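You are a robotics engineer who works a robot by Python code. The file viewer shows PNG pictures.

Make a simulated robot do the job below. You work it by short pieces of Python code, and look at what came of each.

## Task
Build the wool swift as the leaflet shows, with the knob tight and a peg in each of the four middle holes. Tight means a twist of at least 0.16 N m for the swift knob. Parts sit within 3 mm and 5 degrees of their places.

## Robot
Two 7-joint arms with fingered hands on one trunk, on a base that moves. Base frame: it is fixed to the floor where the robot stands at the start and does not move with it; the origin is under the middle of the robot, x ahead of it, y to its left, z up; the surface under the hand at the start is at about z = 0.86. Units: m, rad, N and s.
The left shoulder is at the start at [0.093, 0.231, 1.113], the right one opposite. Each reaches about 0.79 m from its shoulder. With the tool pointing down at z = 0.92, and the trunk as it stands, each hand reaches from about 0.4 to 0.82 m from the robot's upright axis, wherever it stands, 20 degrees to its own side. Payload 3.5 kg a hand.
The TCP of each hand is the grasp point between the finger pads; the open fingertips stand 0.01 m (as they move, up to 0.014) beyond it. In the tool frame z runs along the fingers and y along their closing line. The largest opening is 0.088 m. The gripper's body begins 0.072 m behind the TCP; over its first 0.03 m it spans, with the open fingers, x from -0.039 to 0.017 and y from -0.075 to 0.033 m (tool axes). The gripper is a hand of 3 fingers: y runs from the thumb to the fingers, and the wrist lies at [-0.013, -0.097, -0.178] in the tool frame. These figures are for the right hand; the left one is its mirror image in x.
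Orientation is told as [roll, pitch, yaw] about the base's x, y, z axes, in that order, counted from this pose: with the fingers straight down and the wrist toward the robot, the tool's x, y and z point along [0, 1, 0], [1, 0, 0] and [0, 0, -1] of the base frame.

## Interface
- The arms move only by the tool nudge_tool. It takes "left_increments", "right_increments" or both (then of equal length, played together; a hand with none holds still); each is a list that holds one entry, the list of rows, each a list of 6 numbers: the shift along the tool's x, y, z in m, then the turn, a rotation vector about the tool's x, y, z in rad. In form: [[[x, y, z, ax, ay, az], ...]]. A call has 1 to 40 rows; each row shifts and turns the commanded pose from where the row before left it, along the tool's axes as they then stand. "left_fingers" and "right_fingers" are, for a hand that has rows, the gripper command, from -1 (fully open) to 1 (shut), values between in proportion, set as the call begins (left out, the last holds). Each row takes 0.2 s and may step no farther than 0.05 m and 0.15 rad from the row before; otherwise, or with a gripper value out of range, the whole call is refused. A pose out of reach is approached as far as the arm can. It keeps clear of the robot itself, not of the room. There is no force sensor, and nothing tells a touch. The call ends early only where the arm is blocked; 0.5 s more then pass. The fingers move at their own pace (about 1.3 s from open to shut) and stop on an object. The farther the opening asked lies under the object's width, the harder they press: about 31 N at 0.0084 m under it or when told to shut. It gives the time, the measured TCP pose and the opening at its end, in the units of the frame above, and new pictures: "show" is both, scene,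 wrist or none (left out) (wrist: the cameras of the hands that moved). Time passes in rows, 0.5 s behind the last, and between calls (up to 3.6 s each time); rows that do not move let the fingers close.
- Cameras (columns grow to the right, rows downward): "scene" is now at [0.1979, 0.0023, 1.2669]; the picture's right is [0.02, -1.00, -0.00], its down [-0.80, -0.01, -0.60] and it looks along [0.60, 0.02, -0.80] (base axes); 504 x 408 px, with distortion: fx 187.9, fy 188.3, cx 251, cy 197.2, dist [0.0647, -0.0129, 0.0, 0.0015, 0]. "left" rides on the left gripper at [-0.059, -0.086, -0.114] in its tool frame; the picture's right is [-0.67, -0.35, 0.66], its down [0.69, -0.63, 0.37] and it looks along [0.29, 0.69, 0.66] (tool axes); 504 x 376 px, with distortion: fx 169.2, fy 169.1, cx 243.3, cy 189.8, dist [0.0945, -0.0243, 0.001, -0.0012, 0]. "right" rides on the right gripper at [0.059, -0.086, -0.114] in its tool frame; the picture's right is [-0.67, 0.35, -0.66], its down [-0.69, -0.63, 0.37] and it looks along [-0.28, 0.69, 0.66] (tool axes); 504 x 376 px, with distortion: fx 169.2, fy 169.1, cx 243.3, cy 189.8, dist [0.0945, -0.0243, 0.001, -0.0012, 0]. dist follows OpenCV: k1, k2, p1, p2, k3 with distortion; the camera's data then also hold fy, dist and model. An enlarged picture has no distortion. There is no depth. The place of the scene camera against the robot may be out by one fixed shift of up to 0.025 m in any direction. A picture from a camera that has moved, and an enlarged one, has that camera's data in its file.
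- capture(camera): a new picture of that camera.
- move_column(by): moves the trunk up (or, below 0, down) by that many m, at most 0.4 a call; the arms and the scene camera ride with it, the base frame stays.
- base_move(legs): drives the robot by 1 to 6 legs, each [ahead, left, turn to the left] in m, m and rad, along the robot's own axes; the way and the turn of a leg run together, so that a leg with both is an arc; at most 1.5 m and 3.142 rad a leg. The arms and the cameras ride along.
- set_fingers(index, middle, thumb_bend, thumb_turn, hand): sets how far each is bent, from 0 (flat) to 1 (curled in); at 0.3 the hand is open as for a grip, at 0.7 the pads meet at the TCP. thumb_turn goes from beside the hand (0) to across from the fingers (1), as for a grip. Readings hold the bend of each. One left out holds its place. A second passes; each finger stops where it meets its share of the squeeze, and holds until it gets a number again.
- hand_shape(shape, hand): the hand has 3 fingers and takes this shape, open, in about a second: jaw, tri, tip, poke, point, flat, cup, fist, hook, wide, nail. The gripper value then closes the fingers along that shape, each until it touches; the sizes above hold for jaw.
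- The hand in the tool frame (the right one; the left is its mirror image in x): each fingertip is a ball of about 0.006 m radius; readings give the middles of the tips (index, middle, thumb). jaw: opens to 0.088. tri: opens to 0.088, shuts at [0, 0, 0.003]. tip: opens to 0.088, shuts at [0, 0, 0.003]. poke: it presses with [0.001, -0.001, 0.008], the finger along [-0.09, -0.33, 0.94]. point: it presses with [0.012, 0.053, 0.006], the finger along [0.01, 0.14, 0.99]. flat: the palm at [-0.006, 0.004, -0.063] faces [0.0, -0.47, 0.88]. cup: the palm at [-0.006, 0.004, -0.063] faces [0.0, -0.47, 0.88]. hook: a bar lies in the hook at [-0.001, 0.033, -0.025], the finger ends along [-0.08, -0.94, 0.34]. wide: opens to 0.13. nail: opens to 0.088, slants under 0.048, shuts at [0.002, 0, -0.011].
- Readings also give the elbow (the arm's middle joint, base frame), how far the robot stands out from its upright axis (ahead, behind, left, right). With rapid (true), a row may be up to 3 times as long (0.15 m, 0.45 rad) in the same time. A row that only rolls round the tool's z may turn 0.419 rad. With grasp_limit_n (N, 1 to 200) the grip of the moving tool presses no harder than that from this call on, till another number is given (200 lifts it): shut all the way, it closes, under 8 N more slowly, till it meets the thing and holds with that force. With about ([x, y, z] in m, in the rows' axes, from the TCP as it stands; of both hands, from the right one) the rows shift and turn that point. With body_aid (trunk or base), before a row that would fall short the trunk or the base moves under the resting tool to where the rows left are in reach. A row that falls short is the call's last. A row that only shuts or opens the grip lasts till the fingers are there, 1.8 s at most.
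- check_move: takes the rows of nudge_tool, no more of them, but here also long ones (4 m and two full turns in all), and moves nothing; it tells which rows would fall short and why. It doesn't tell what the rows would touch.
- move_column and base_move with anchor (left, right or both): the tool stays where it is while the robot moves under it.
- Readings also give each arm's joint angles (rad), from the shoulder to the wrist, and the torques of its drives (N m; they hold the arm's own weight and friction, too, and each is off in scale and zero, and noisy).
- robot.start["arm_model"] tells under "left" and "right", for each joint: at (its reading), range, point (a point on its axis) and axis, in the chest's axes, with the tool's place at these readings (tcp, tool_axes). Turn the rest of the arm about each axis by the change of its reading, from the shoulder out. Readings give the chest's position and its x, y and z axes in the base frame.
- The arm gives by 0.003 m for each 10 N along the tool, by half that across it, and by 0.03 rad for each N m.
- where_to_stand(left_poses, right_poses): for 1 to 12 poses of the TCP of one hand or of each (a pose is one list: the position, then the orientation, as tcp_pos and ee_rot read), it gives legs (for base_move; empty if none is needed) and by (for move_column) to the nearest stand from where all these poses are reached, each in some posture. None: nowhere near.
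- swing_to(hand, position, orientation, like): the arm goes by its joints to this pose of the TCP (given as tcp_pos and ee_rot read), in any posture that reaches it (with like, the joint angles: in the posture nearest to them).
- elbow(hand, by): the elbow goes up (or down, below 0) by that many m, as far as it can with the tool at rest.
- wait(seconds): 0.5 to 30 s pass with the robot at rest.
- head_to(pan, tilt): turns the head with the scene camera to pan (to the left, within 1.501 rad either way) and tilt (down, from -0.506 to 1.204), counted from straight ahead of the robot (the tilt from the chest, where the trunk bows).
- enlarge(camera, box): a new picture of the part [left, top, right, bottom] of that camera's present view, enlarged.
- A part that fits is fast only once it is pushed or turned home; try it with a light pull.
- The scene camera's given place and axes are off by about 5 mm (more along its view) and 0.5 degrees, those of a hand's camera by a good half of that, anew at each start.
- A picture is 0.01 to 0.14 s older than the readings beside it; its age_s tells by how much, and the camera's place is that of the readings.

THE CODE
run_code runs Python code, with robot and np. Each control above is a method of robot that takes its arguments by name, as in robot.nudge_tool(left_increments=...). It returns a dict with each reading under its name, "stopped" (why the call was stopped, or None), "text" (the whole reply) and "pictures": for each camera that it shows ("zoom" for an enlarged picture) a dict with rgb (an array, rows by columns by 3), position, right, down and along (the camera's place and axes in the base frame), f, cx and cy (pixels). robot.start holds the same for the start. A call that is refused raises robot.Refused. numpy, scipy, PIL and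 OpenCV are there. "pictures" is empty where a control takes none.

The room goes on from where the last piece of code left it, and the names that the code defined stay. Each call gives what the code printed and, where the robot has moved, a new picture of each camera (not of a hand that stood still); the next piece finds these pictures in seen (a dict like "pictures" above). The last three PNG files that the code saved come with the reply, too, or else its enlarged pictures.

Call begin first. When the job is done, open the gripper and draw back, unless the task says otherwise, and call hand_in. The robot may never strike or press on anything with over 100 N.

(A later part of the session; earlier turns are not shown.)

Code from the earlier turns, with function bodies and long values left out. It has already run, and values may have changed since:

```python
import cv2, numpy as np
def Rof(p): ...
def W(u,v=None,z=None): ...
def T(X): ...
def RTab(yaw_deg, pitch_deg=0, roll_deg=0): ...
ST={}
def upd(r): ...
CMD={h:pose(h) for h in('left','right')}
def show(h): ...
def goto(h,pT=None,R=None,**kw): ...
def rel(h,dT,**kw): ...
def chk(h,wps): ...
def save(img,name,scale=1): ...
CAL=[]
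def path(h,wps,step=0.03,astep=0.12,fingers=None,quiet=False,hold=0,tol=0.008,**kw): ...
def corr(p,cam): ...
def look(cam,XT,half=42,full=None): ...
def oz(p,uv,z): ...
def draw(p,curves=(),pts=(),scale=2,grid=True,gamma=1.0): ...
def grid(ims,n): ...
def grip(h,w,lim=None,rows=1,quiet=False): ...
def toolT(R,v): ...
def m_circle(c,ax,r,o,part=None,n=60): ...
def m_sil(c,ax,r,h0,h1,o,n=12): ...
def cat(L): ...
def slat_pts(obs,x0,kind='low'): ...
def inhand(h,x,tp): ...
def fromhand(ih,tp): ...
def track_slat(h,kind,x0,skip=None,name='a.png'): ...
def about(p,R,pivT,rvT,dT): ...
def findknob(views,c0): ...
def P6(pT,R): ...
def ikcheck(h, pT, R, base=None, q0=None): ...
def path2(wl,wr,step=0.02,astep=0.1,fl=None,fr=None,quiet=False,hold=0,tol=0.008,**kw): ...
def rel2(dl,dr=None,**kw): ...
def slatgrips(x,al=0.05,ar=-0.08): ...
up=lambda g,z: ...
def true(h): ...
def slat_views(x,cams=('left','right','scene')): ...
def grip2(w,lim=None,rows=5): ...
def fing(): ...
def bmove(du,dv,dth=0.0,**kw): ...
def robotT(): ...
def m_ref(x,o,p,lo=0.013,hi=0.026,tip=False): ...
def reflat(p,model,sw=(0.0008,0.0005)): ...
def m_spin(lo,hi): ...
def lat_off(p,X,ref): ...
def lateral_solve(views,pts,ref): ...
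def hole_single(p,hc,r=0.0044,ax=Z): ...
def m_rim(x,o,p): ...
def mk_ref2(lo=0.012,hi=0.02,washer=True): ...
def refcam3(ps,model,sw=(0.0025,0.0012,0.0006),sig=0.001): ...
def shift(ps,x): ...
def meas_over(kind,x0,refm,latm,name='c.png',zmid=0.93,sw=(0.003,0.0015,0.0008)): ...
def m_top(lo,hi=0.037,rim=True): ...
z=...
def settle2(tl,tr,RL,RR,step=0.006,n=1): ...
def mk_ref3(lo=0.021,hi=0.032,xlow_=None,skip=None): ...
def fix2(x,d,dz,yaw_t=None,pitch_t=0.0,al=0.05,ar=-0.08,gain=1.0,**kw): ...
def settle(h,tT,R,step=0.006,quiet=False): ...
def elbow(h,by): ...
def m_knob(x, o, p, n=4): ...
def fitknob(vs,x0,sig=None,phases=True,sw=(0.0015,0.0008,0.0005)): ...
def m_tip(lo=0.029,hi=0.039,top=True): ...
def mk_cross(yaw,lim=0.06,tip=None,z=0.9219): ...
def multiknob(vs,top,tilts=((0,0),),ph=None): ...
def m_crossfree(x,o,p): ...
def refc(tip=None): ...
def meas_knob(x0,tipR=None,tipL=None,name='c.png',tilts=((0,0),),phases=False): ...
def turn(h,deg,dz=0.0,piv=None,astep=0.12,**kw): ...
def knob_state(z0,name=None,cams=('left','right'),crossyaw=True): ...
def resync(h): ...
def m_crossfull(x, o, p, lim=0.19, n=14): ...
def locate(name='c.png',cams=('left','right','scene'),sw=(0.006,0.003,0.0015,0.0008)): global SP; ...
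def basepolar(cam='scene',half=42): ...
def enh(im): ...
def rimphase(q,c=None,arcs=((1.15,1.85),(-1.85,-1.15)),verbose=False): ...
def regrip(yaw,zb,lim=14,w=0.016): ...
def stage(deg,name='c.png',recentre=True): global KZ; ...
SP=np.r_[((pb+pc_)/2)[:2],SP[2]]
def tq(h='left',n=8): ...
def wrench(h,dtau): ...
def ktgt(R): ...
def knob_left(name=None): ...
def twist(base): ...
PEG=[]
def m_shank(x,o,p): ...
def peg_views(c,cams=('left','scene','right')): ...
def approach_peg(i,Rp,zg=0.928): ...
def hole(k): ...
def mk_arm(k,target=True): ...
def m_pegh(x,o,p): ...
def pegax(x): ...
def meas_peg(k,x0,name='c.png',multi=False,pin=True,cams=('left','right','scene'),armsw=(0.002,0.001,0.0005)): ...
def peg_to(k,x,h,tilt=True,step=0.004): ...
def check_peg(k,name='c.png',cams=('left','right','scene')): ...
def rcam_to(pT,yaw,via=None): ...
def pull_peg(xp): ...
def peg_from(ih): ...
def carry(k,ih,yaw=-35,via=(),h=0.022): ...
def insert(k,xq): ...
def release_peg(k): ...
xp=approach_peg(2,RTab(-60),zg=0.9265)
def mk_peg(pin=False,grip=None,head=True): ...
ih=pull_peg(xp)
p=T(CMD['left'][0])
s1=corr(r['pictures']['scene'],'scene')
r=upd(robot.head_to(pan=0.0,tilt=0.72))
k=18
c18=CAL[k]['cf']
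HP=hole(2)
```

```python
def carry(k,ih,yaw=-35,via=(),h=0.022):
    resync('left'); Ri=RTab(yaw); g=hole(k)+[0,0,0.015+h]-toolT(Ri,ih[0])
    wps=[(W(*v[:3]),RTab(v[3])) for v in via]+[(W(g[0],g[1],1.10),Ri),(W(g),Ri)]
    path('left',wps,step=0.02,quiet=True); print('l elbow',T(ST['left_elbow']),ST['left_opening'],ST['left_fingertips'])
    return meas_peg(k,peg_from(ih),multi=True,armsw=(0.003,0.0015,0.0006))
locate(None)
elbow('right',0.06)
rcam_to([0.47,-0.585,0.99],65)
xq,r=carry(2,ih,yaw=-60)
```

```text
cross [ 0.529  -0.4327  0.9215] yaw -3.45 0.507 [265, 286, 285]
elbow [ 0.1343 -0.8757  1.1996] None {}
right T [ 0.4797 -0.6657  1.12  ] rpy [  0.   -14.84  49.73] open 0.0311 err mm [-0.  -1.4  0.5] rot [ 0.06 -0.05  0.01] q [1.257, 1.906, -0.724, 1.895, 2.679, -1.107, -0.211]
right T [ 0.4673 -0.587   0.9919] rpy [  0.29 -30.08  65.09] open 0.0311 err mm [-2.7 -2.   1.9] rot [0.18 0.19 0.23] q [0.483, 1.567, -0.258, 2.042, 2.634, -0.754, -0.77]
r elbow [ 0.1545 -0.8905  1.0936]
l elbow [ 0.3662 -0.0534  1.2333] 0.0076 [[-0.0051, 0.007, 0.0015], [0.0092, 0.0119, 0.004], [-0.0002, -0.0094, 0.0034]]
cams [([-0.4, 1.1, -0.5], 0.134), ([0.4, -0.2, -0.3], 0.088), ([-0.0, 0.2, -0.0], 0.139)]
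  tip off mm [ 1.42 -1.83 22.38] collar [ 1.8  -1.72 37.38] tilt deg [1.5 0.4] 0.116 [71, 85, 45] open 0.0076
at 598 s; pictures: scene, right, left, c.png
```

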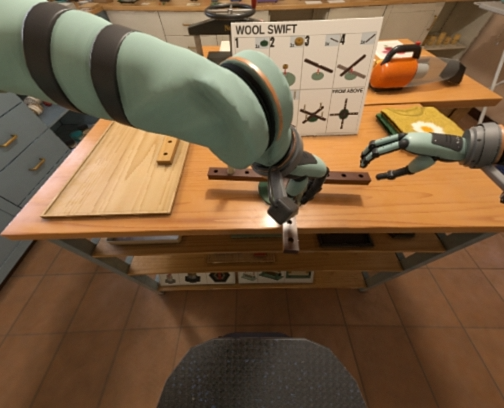

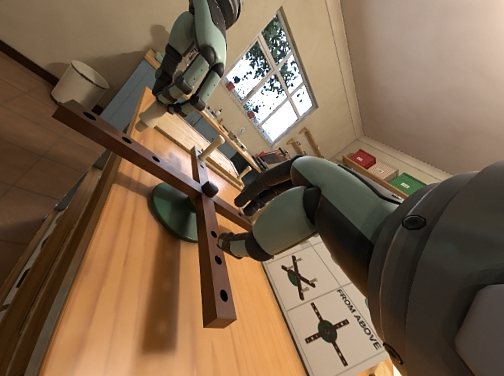

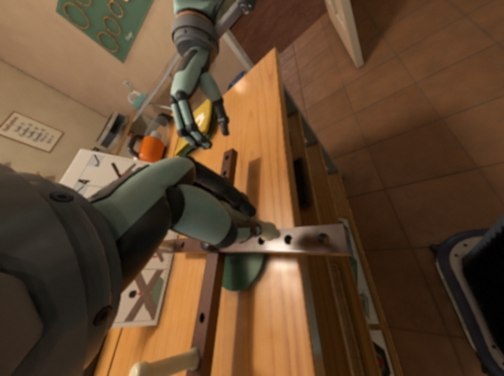

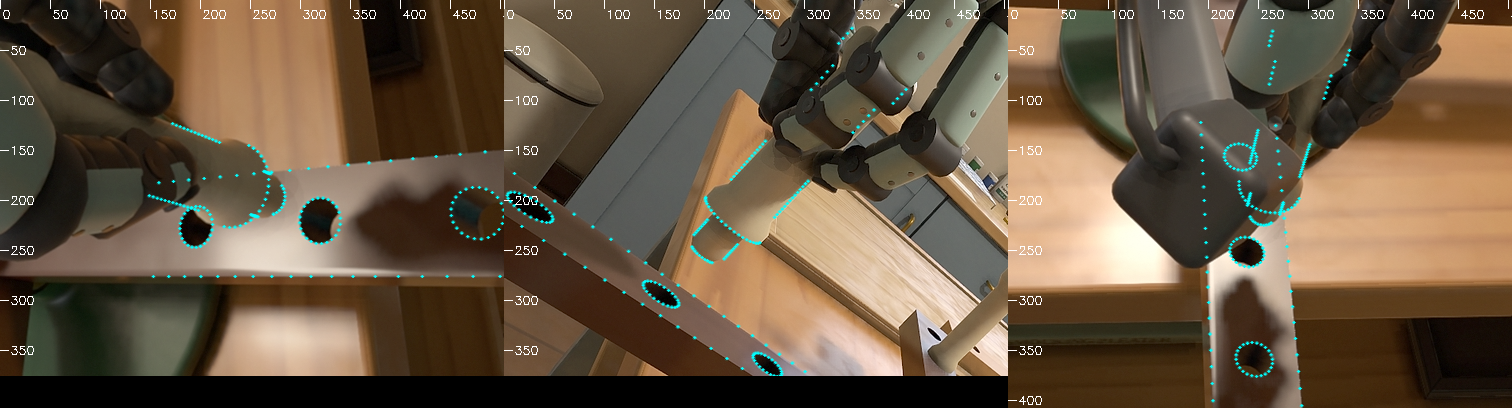

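```python
_meas_peg=meas_peg
CAMS=('left','right')
def meas_peg(k,x0,name='c.png',**kw): return _meas_peg(k,x0,name,cams=CAMS,**kw)
xq,r=meas_peg(2,xq)
xq,ok=insert(2,xq); print(ok)
```

```text
cams [([-0.4, 1.1, -0.5], 0.134), ([0.4, -0.2, -0.3], 0.103)]
  tip off mm [ 1.15 -1.72 22.39] collar [ 1.86 -1.75 37.37] tilt deg [ 2.7 -0.1] 0.1 [70, 91] open 0.0076
cams [([0.4, 0.8, 0.1], 0.104), ([0.4, -0.2, -0.3], 0.109)]
  tip off mm [-0.65  0.13  8.25] collar [-0.57  0.06 23.25] tilt deg [ 0.3 -0.3] 0.126 [71, 92] open 0.0076
cams [([-0.4, 0.7, -0.4], 0.093), ([0.5, -0.2, -0.3], 0.114)]
  tip off mm [0.51 0.33 3.06] collar [ 0.51  0.3  18.06] tilt deg [ 0.  -0.1] 0.119 [72, 91] open 0.0076
cams [([0.3, 0.4, 0.1], 0.128), ([0.5, -0.2, -0.3], 0.121)]
  tip off mm [-0.42 -0.22  2.2 ] collar [-0.39 -0.25 17.19] tilt deg [ 0.1 -0.1] 0.113 [71, 92] open 0.0076
F [-0.8  0.5  0.5]
cams [([0.2, 0.4, 0.0], 0.081), ([0.3, -0.5, -0.8], 0.047)]
  tip off mm [-0.1  -0.66 -3.23] collar [-0.1  -0.6  11.77] tilt deg [-0.   0.2] 0.149 [47, 65] open 0.0076
F [-1.1  0.4 -0. ]
cams [([-0.4, 0.0, -0.2], 0.094), ([0.2, -0.5, -0.8], 0.049)]
  tip off mm [ 0.04  0.69 -7.72] collar [0.05 0.47 7.28] tilt deg [ 0.  -0.8] 0.162 [47, 64] open 0.0078
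F [-0.9  1.3  0.7]
cams [([-0.7, 1.6, -1.0], 0.101), ([0.3, -0.4, -0.7], 0.06)]
  tip off mm [  0.38   0.69 -12.21] collar [0.63 0.27 2.78] tilt deg [ 1.  -1.6] 0.108 [46, 65] open 0.0072
F [-1.8  1.2  0.1]
cams [([-0.2, 1.7, -0.7], 0.219), ([0.2, -0.2, -0.5], 0.129)]
  tip off mm [ -0.55   0.82 -15.58] collar [-0.47  0.31 -0.59] tilt deg [ 0.3 -2. ] 0.134 [46, 66] open 0.0069
True
at 610 s; pictures: scene, left, b.png, c.png
```

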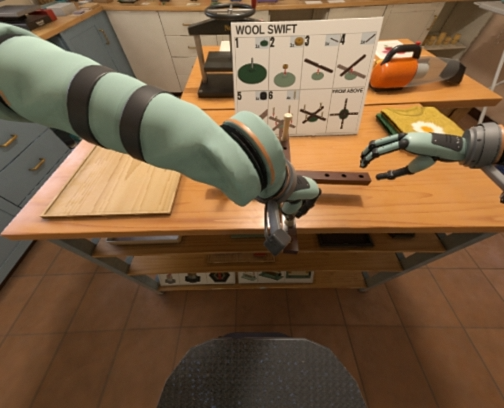

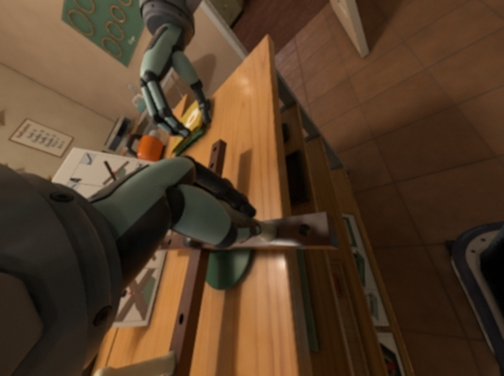

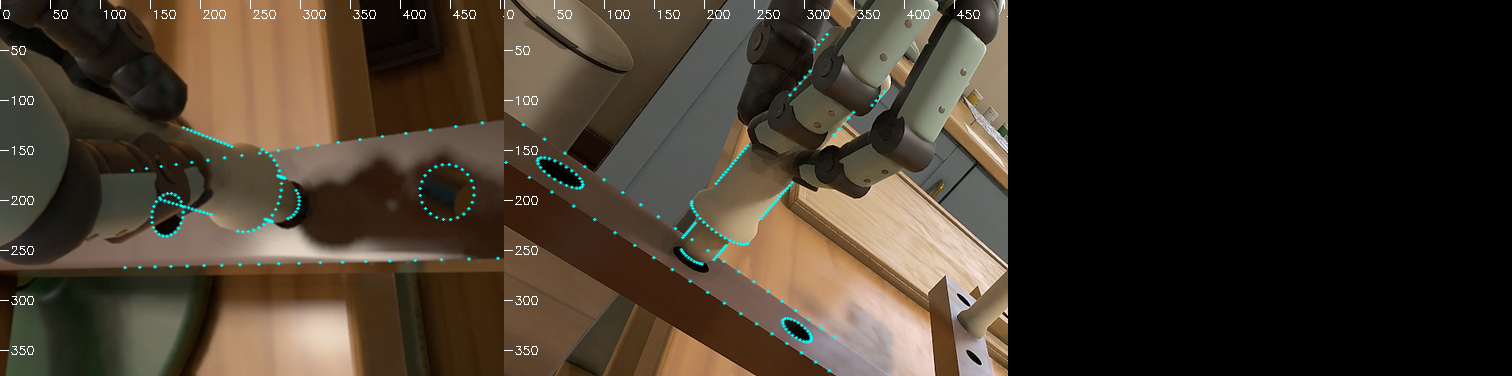

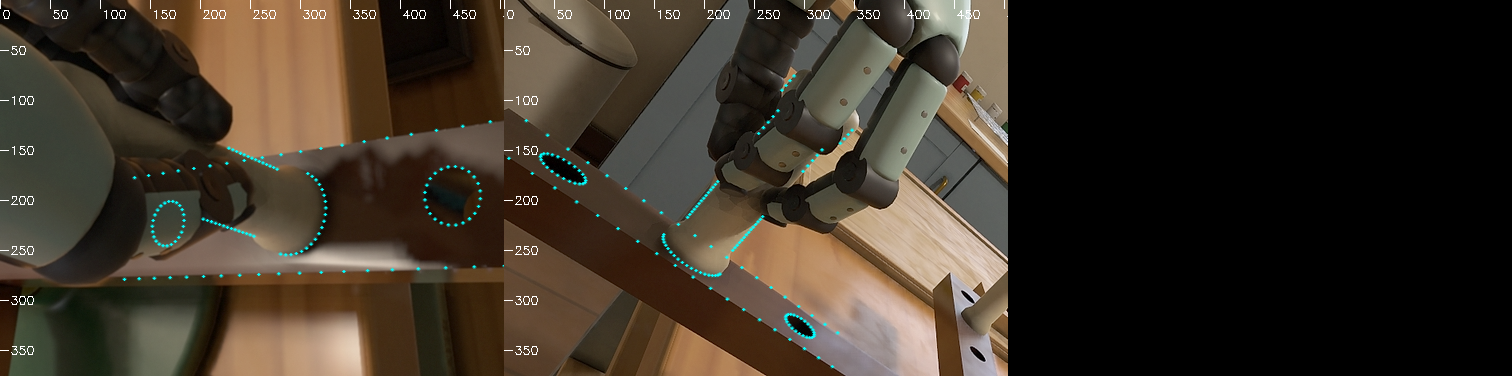

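```python
release_peg(2)
resync('left'); path('left',[(W(0.45,-0.33,1.11),RTab(-50)),(W(0.58,-0.22,1.11),RTab(-45))],step=0.025,quiet=True)
resync('right'); path('right',[(W(0.47,-0.60,1.07),RTab(62,-25)),(W(0.48,-0.66,1.12),RTab(50,-15))],step=0.025,quiet=True)
print(T(ST['left_elbow']),T(ST['right_elbow']))
bmove(0.0,-0.21-robotT()[1]); bmove(0.085-robotT()[0],0)
resync('left')
R4=RTab(-40); g=np.array([PEG[3][0],PEG[3][1],0])
chk('left',[([g[0]-0.01,g[1],1.04],R4),([g[0],g[1],0.925],R4)]);
```

```text
cross [ 0.5293 -0.433   0.9212] yaw -3.61 0.392 [214, 253, 197]
peg 2 collar off [-0.47 -0.46  0.25] tilt [ 0.4 -0.3] 0.138 [93, 94, 45]
[0.3133 0.0515 1.2258] [ 0.1471 -0.883   1.1754]
robot [ 0.0058 -0.2159] 0.007 None {}
robot [ 0.0856 -0.2128] 0.009 None {}
every row is in reach
left fingertips at the last pose, as now bent (base frame): [[0.827, 0.211, 0.921], [0.831, 0.224, 0.92], [0.775, 0.234, 0.922]]
at 624 s; pictures: scene, right, left, b.png
```

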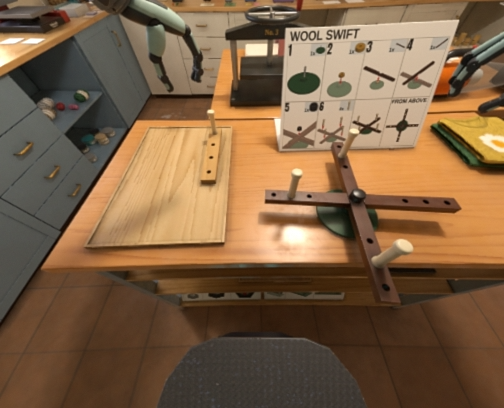

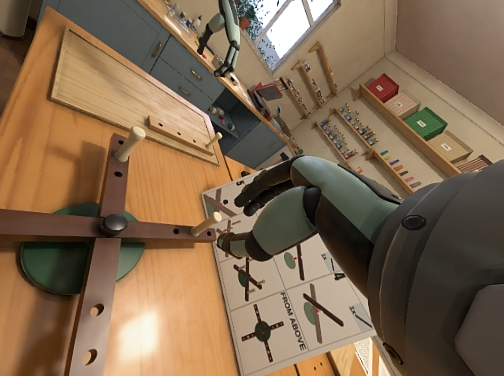

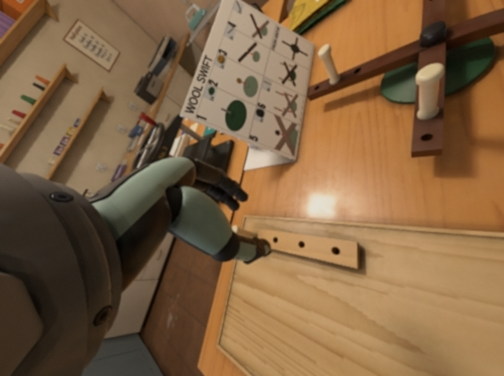

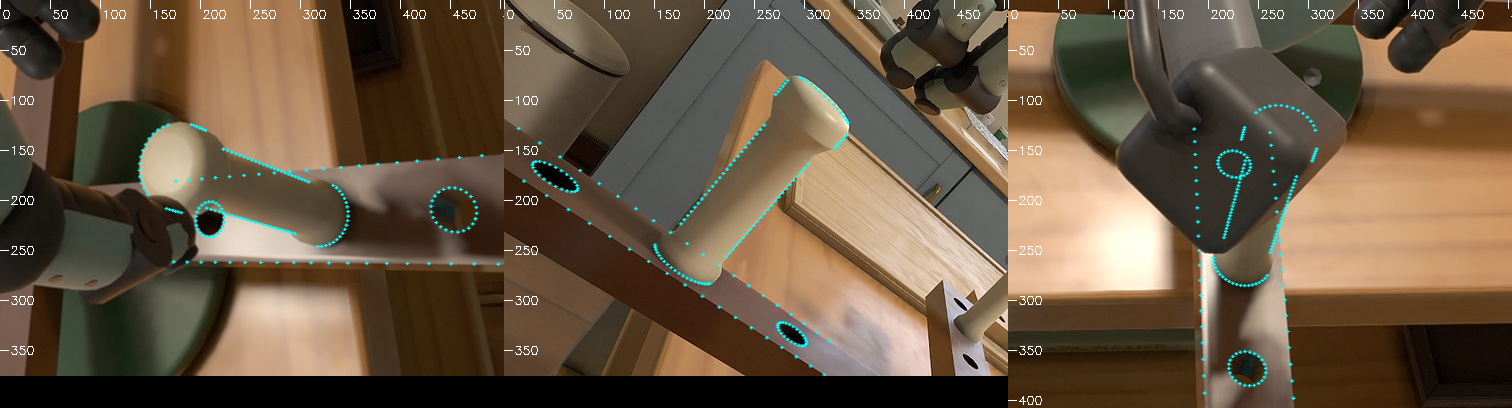

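```python
xp=approach_peg(3,R4,zg=0.9265)
```

```text
peg [ 0.8292 -0.0766  0.8853  0.0167  0.0051] 0.262 [93, 94] elbow [0.478  0.0308 1.1402]
left err mm [ 1.2 -0.3 -1.2]
at 630 s; pictures: scene, left, c.png
```

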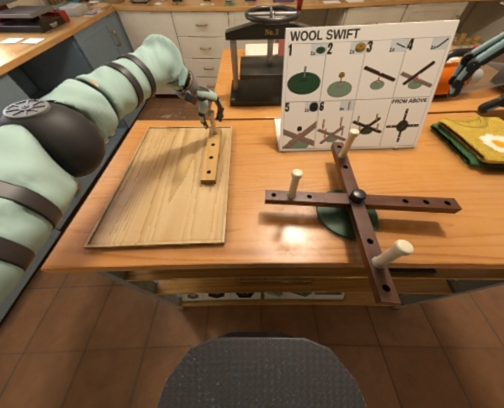

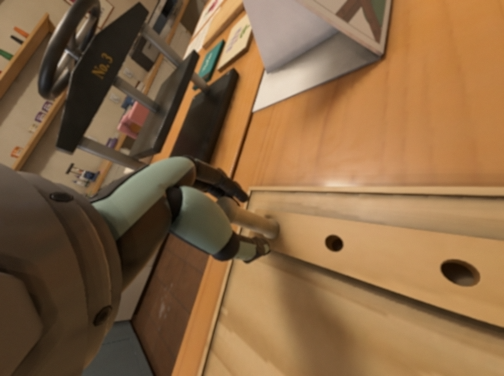

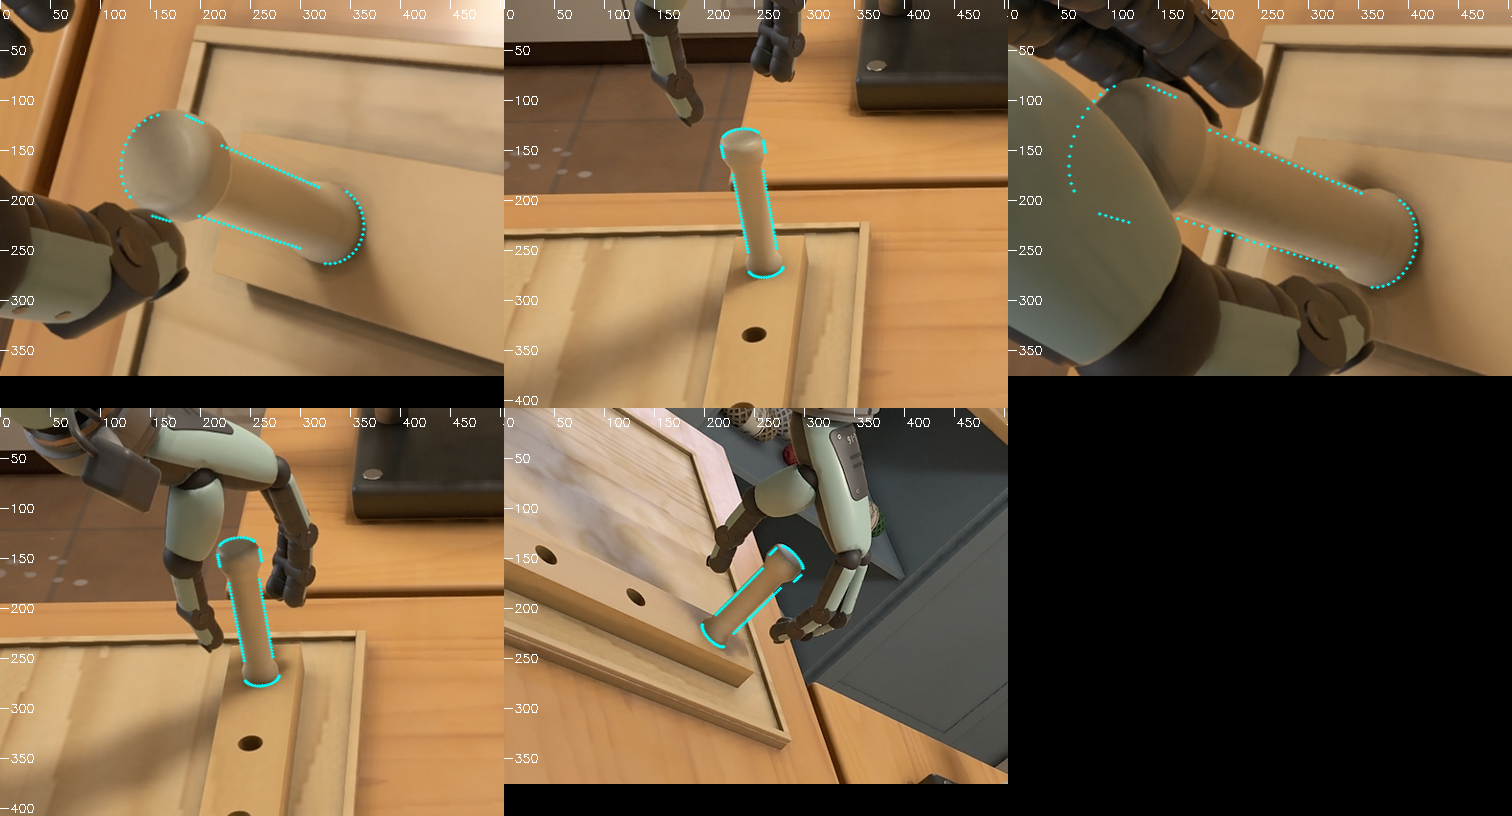

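```python
rel('left',[-0.0018,0,0.0008],quiet=True)
ih=pull_peg(xp)
resync('left'); p=T(CMD['left'][0])
path('left',[(W(p[0]-0.02,p[1],1.03),CMD['left'][1]),(W(0.60,-0.10,1.13),RTab(-45))],step=0.02,quiet=True)
bmove(0.02-robotT()[0],0); bmove(0.0,-0.54-robotT()[1])
resync('left'); resync('right'); show('left'); show('right')
locate(None)
HP=hole(3); print(HP)
rcam_to([HP[0]+0.085,HP[1]-0.155,0.99],65)
CAMS=('left','right')
xq,r=carry(3,ih,yaw=-45)
```

```text
left asked 0.006 open 0.0103 [0.68, 0.67, 0.64, 1.0] [[-0.0061, 0.0092, 0.0031], [0.0089, 0.0092, 0.0028], [-0.0002, -0.0107, 0.0016]] {}
[-7.17  0.71 -0.12 -0.12 -1.3   0.5 ] 0.0103 [[-0.0061, 0.0092, 0.0031], [0.0095, 0.01, 0.0035], [-0.0002, -0.0107, 0.0016]]
in hand (array([ 0.0015, -0.0016,  0.0416]), array([-0.0033,  0.0197, -0.9998])) 0.18 [66, 92]
robot [ 0.0211 -0.2149] 0.011 None {}
robot [ 0.0193 -0.5432] 0.006 None {}
left T [ 0.535  -0.425   1.1284] rpy [ -0.29  -0.34 -45.03] open 0.0094 err mm [ 0.1  0.5 -0.5] rot [-0.05 -0.04 -0.01] q [2.105, 1.258, -1.367, 1.798, 2.258, -1.3, 0.634]
right T [ 0.4966 -0.8404  1.1199] rpy [ -0.06 -15.01  49.96] open 0.0311 err mm [ 1.1 -0.2  0.4] rot [ 0.03 -0.05  0.02] q [0.785, 1.808, -0.173, 1.883, 2.587, -1.176, -0.086]
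cross [ 0.5281 -0.4326  0.9218] yaw -3.66 0.338 [199, 289, 279]
[ 0.5192 -0.5723  0.9219]
right T [ 0.6039 -0.7286  0.9912] rpy [ -0.11 -30.08  65.2 ] open 0.0311 err mm [-0.3 -1.3  1.2] rot [ 0.03 -0.12  0.15] q [0.925, 1.073, -0.382, 1.634, 2.246, -1.105, -0.419]
r elbow [ 0.2906 -1.0085  1.0058]
l elbow [ 0.3835 -0.2196  1.2176] 0.0108 [[-0.0039, 0.0097, 0.0029], [0.0088, 0.0084, 0.0032], [-0.0005, -0.0125, 0.002]]
cams [([0.4, 0.6, 0.0], 0.074), ([0.3, -0.3, -0.4], 0.067)]
  tip off mm [-3.36  0.08 19.48] collar [-2.77  0.13 34.47] tilt deg [2.3 0.2] 0.105 [63, 89] open 0.0108
at 650 s; pictures: scene, right, left, b.png, c.png
```

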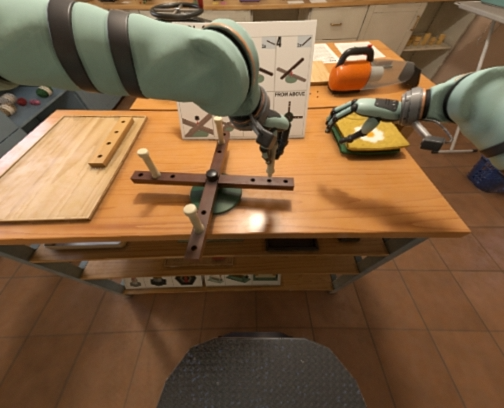

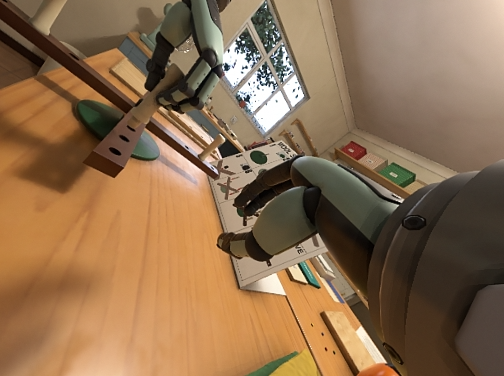

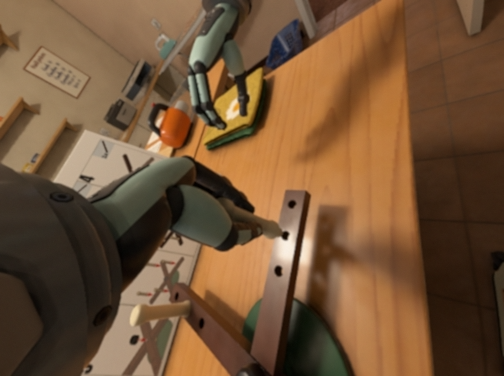

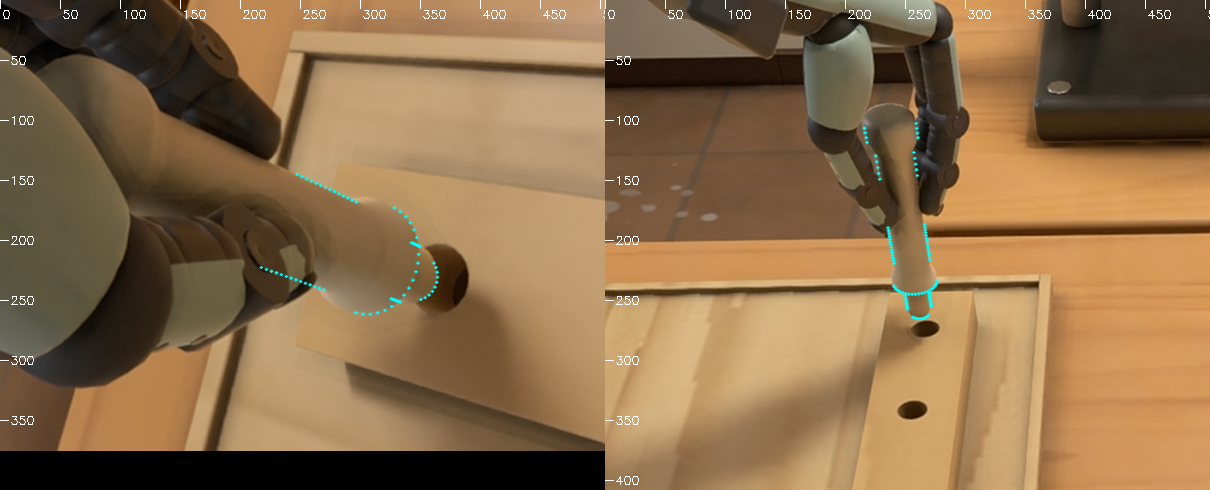

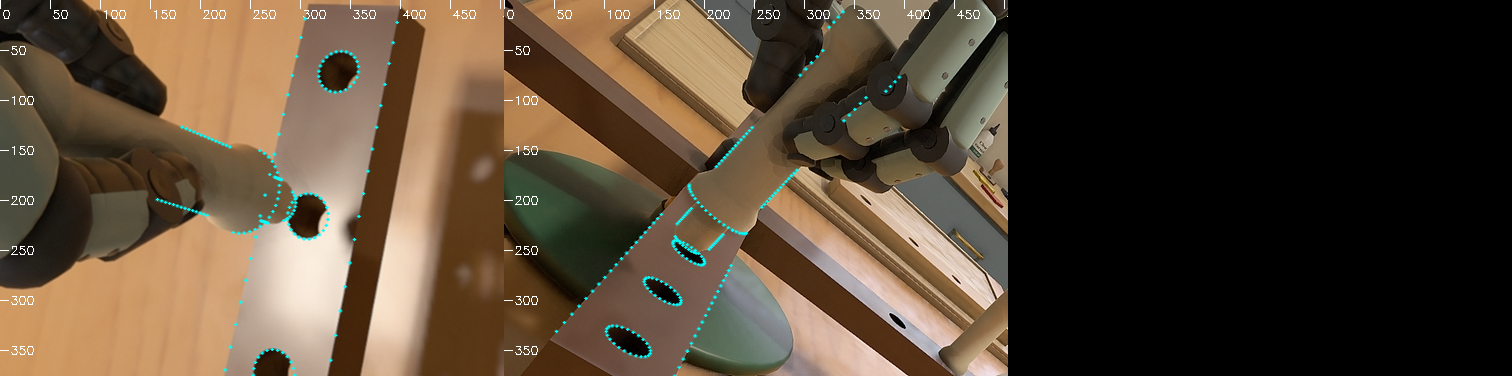

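```python
xq,ok=insert(3,xq)
print(ok,xq)
show('left')
```

```text
cams [([0.3, 0.7, 0.1], 0.081), ([0.5, -0.4, -0.7], 0.053)]
  tip off mm [ 1.54 -0.18 10.48] collar [ 1.3  -0.01 25.48] tilt deg [-0.9  0.6] 0.075 [67, 88] open 0.01
cams [([0.4, 0.5, 0.2], 0.07), ([0.4, -0.3, -0.5], 0.069)]
  tip off mm [ 0.08 -0.56  2.51] collar [-0.12 -0.41 17.51] tilt deg [-0.8  0.6] 0.079 [66, 84] open 0.01
F [-0.4  0.3 -0.6]
cams [([0.3, 1.1, -0.0], 0.085), ([0.4, -0.3, -0.5], 0.073)]
  tip off mm [ 0.36 -0.19 -2.87] collar [ 0.21 -0.01 12.13] tilt deg [-0.6  0.7] 0.076 [45, 61] open 0.01
F [-0.5 -0.3 -0.2]
cams [([-0.3, 0.4, -0.2], 0.088), ([-0.1, -0.3, -0.6], 0.057)]
  tip off mm [-0.31  0.48 -7.64] collar [-0.26  0.46  7.36] tilt deg [ 0.2 -0. ] 0.096 [44, 59] open 0.01
F [-0.4 -0.4 -0. ]
cams [([-0.6, -0.4, -0.4], 0.097), ([-0.4, -0.2, -0.5], 0.076)]
  tip off mm [ -0.51   0.53 -12.29] collar [-0.34  0.59  2.71] tilt deg [0.6 0.2] 0.099 [45, 59] open 0.01
F [-0.9 -0.  -0.2]
cams [([0.3, -0.0, 0.3], 0.068), ([0.1, -0.2, -0.4], 0.043)]
  tip off mm [  0.85   0.6  -15.95] collar [ 0.66  0.46 -0.95] tilt deg [-0.8 -0.5] 0.158 [43, 60] open 0.01
True [ 0.5198 -0.5719  0.9209 -0.0132 -0.0094]
left T [ 0.5192 -0.5738  0.9632] rpy [  1.55  -1.6  -45.03] open 0.01 err mm [ 1.1 -0.5  1.6] rot [-0.05  0.07  0.01] q [1.963, 0.82, -1.55, 1.915, 1.518, -1.011, 1.192]
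at 662 s; pictures: scene, left, b.png, c.png
```

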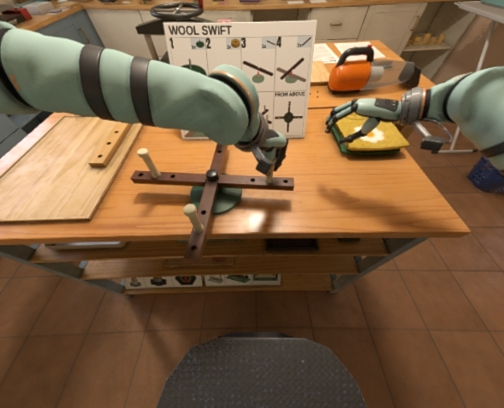

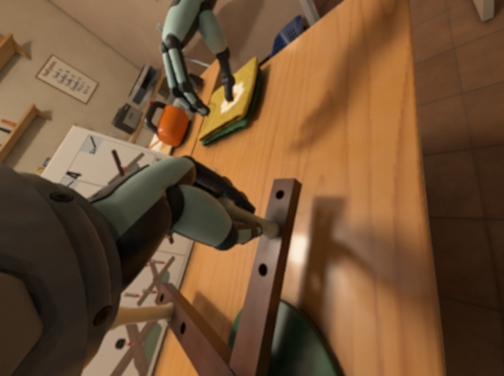

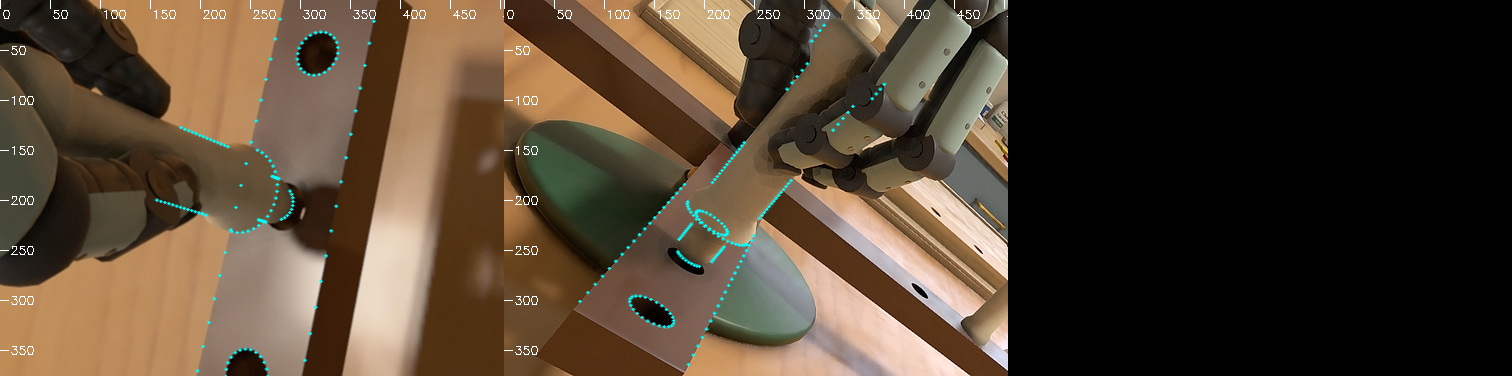

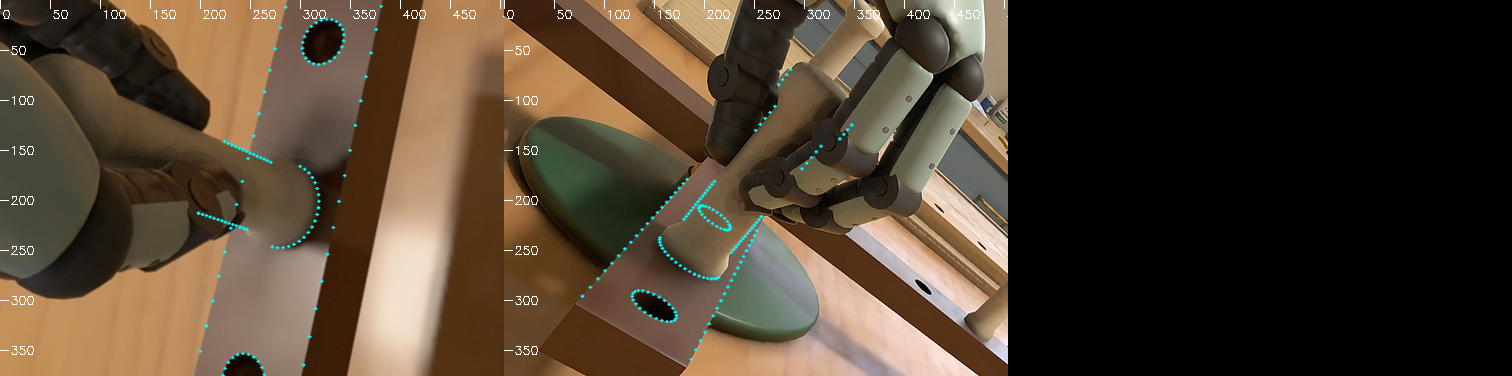

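```python
release_peg(3)
show('left'); show('right')
```

```text
cross [ 0.5286 -0.4324  0.9213] yaw -3.93 0.301 [139, 224, 277]
peg 3 collar off [0.33 0.37 0.23] tilt [0.4 0. ] 0.14 [94, 94, 94]
left T [ 0.5194 -0.5726  1.0807] rpy [  1.55  -1.6  -45.03] open 0.0423 err mm [ 0.6  1.6 -0.2] rot [-0.04  0.06  0.01] q [2.178, 0.878, -1.466, 1.801, 1.927, -1.145, 1.014]
right T [ 0.6039 -0.7305  0.99  ] rpy [  0.   -30.02  65.09] open 0.0311 err mm [-0.3 -3.2  0. ] rot [ 0.02 -0.01  0.09] q [0.925, 1.075, -0.38, 1.635, 2.246, -1.105, -0.417]
at 667 s; pictures: scene, left, b.png
```

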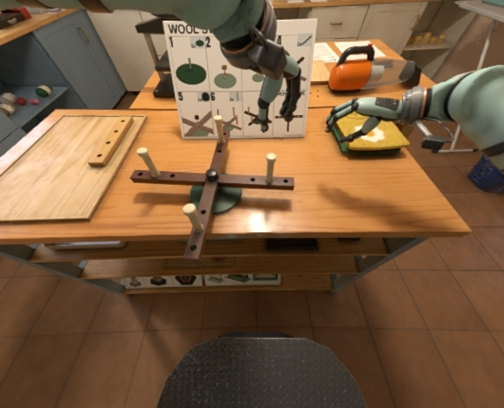

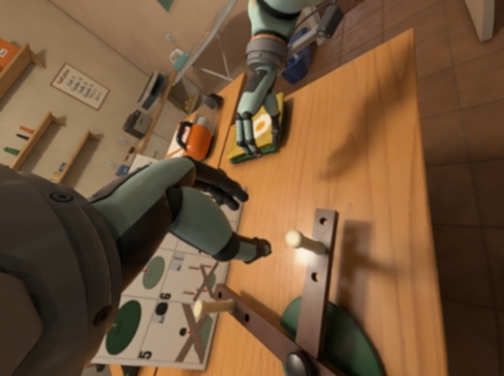

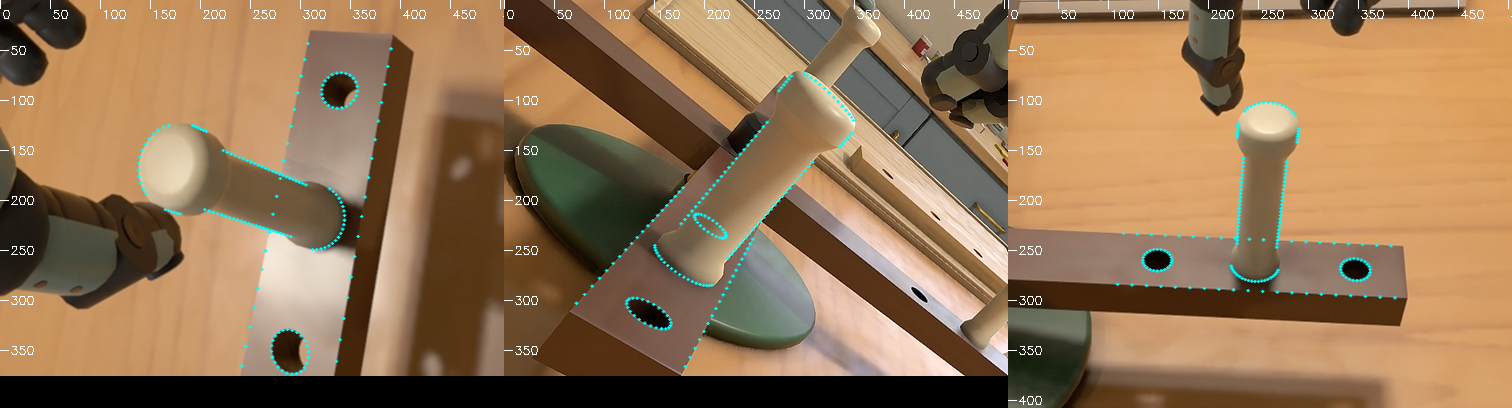

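```python
resync('left')
goto('left',np.array([0.50,-0.36,1.14]),RTab(-30,0,0))
show('left')
import inspect
r=robot.enlarge(camera='scene',box=[160,15,325,145])
save(r['pictures']['zoom']['rgb'],'leaf.png')
z=look('right',np.array([SP[0],SP[1],0.915]),0.05)
print(type(z), z.keys() if isinstance(z,dict) else '')
save(z['rgb'] if isinstance(z,dict) else z,'hub.png')
```

```text
left T [ 0.4979 -0.3616  1.1408] rpy [  0.06   0.   -30.25] open 0.0423 err mm [-2.1 -1.6  0.8] rot [ 0.05 -0.03 -0.25] q [2.231, 1.494, -1.461, 1.991, 2.232, -1.372, 0.895]
left T [ 0.4979 -0.3616  1.1408] rpy [  0.06   0.   -30.25] open 0.0423 err mm [-2.1 -1.6  0.8] rot [ 0.05 -0.03 -0.25] q [2.231, 1.494, -1.461, 1.991, 2.232, -1.372, 0.895]
Traceback (most recent call last):
  File "code116", line 7, in <module>
    z=look('right',np.array([SP[0],SP[1],0.915]),0.05)
  File "code16", line 31, in look
    return corr(zoom(cam,[u-half,v-hv,u+half,v+hv]),cam)
                ~~~~^^^^^^^^^^^^^^^^^^^^^^^^^^^^^^^
  File "code8", line 3, in zoom
    return robot.enlarge(camera=cam,box=[int(round(b)) for b in box])['pictures']['zoom']
           ~~~~~~~~~~~~~^^^^^^^^^^^^^^^^^^^^^^^^^^^^^^^^^^^^^^^^^^^^^
Refused: the box must be [left, top, right, bottom]
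at 669 s; pictures: scene, left, leaf.png
```

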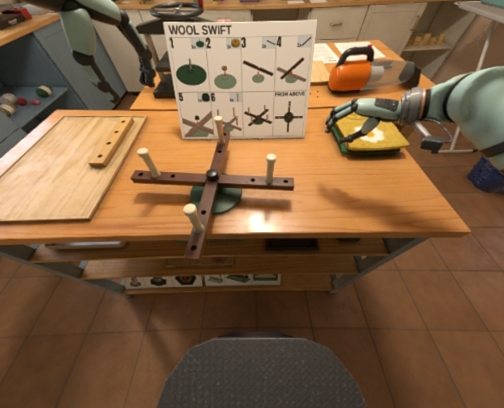

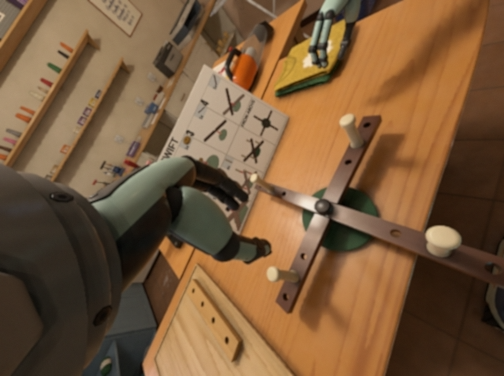

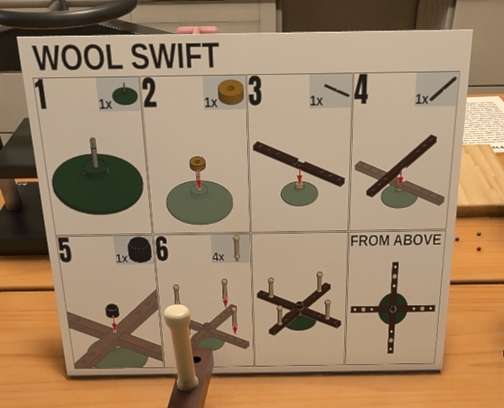

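```python
locate('a.png')
for k in range(4):
    try:
        check_peg(k,'p.png',('left','right','scene'))
    except Exception as e:
        print(k,'err',e)
        try: check_peg(k,'p.png',('left','scene'))
        except Exception as e: print(k,'err2',e)
z=look('right',np.array([SP[0],SP[1],0.915]),40)
save(z['rgb'],'hub.png')
r=robot.enlarge(camera='scene',box=[115,105,315,267])
save(r['pictures']['zoom']['rgb'],'all.png')
```

```text
cross [ 0.5283 -0.4326  0.9215] yaw -3.90 0.466 [265, 227, 276]
peg 0 collar off [ 0.3   0.34 -0.47] tilt [0.6 0.2] 0.211 [94, 94, 94]
peg 1 collar off [ 0.14 -0.08  0.23] tilt [0.7 0.5] 0.249 [94, 62, 94]
peg 2 collar off [-0.1  -0.39 -0.13] tilt [ 0.2 -0.2] 0.13 [85, 59, 94]
peg 3 collar off [0.43 0.27 0.35] tilt [0.3 0. ] 0.193 [94, 94, 94]
at 669 s; pictures: p.png, hub.png, all.png
```

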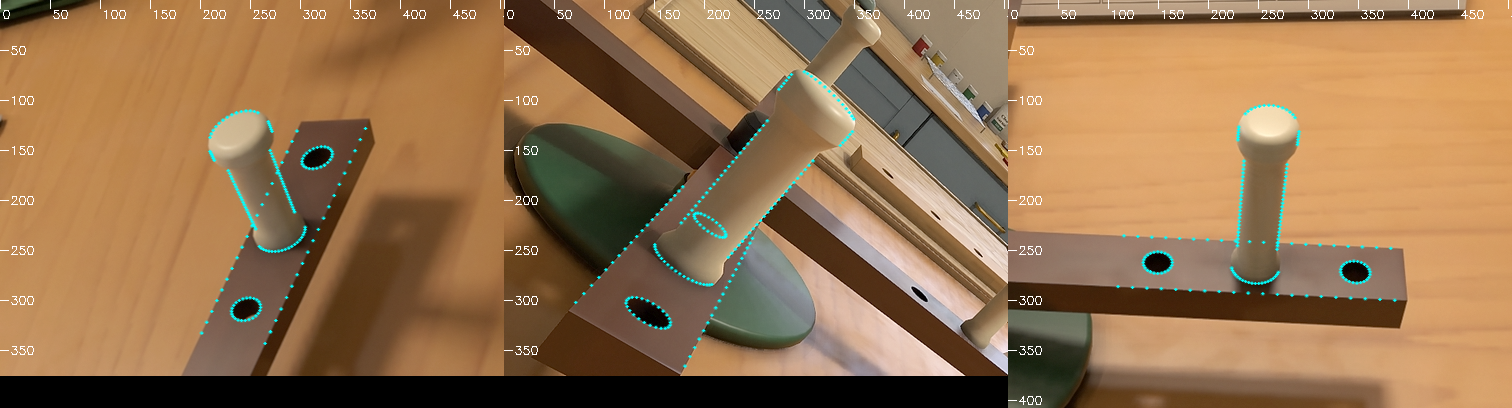

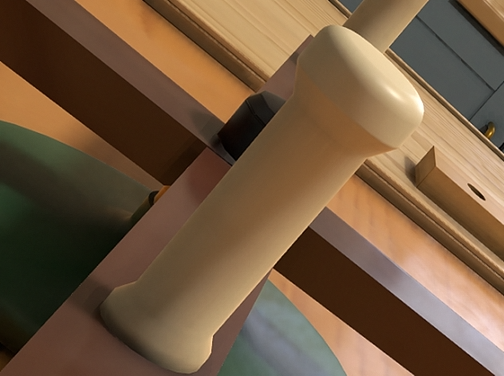

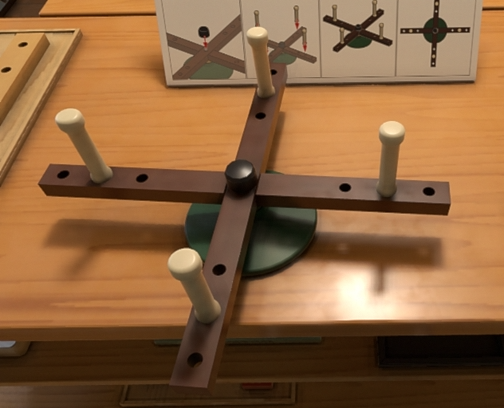

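```python
resync('right')
goto('right',np.array([0.56,-0.76,1.12]),RTab(55,-20,0))
grip('right',0.088); 
resync('left')
grip('left',0.088)
robot.wait(seconds=2)
show('left'); show('right')
locate('a.png')
for k in range(4):
    try: check_peg(k,'p.png',('left','right','scene'))
    except Exception as e: print(k,'err',e)
z=look('right',np.array([SP[0],SP[1],0.915]),30)
save(z['rgb'],'hub.png')
r=robot.enlarge(camera='scene',box=[115,105,315,267])
save(r['pictures']['zoom']['rgb'],'all.png')
```

```text
right T [ 0.5605 -0.7591  1.1188] rpy [  0.11 -20.23  54.66] open 0.0311 err mm [ 0.5  0.9 -1.2] rot [ 0.25 -0.04 -0.3 ] q [1.215, 1.388, -0.45, 1.787, 2.272, -1.255, 0.113]
right asked 0.088 open 0.082 [0.3, 0.3, 0.33, 0.97] [[0.0059, 0.0493, 0.0019], [-0.0097, 0.0504, 0.0032], [0.0006, -0.0508, 0.0007]] {}
left asked 0.088 open 0.082 [0.31, 0.3, 0.34, 0.98] [[-0.0046, 0.0476, 0.0031], [0.0085, 0.05, 0.0043], [0.0005, -0.0497, 0.0009]] {}
left T [ 0.4976 -0.3616  1.1409] rpy [  0.06   0.   -30.25] open 0.082 err mm [ 0.3  0.2 -0.8] rot [ 0.06  0.03 -0.06] q [2.231, 1.492, -1.461, 1.991, 2.232, -1.372, 0.897]
right T [ 0.5608 -0.7593  1.1186] rpy [  0.11 -20.23  54.77] open 0.082 err mm [ 0.8  0.7 -1.4] rot [ 0.25 -0.04 -0.19] q [1.213, 1.386, -0.449, 1.785, 2.274, -1.255, 0.11]
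cross [ 0.5277 -0.4328  0.922 ] yaw -4.04 0.697 [262, 251, 278]
peg 0 collar off [0.14 0.16 0.59] tilt [0.2 0.3] 0.259 [94, 94, 94]
peg 1 collar off [ 0.41 -0.01  0.44] tilt [0.1 0. ] 0.289 [84, 93, 94]
peg 2 collar off [-0.16 -0.38  0.4 ] tilt [ 0.2 -0.2] 0.183 [83, 94, 94]
peg 3 collar off [0.32 0.25 0.33] tilt [0.4 0.1] 0.152 [94, 94, 94]
at 715 s; pictures: scene, right, left, p.png, hub.png, all.png
```

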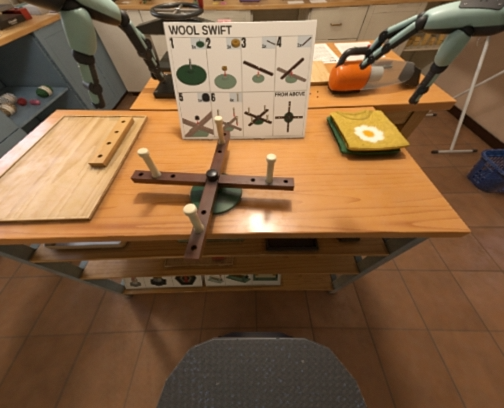

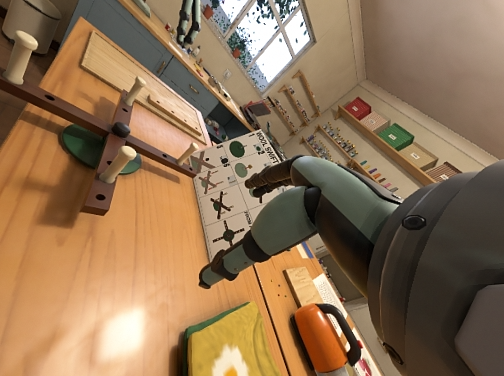

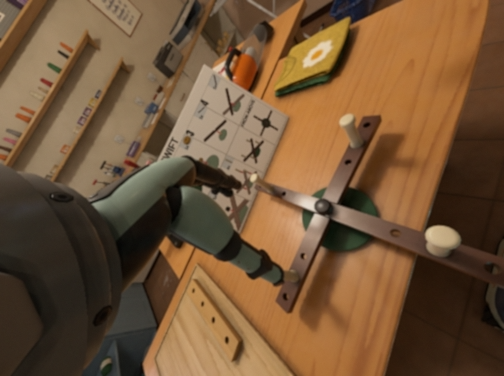

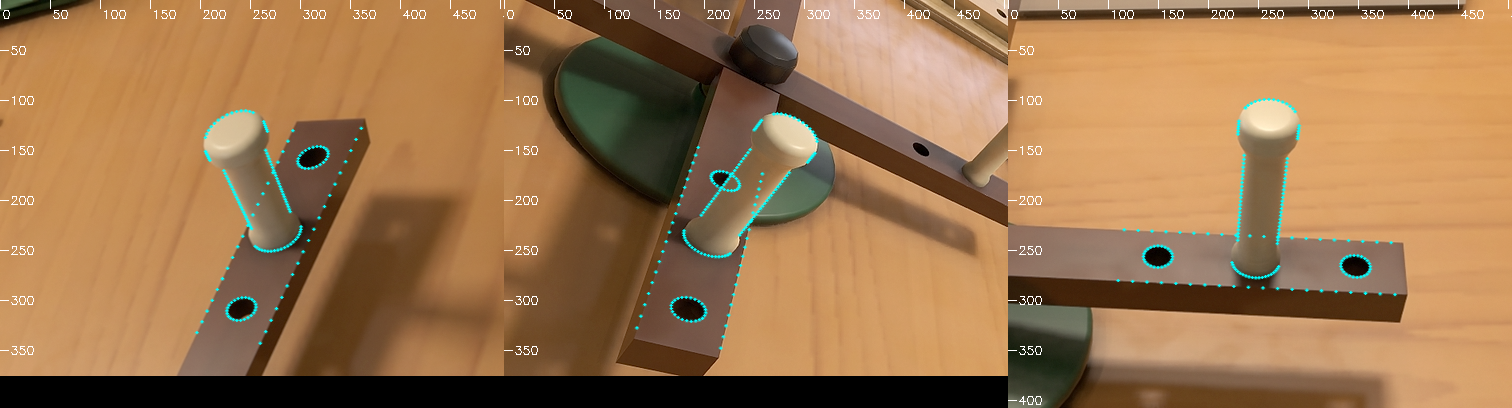

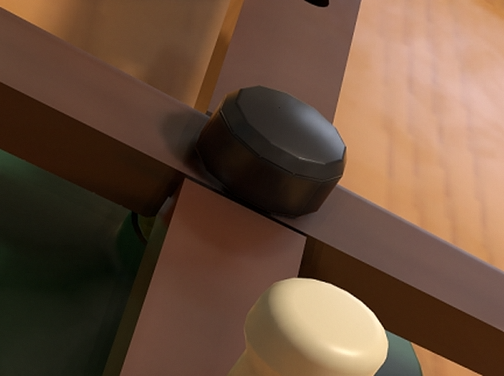

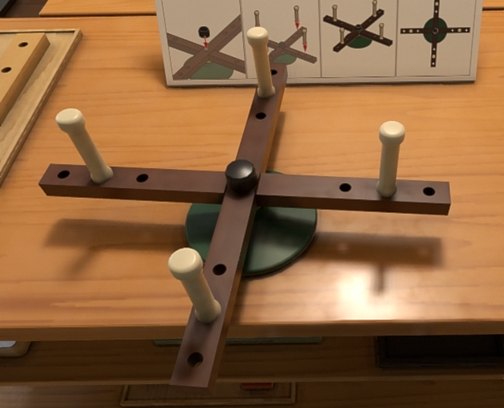

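Request:
hand_in()

```text
Handed in.
```

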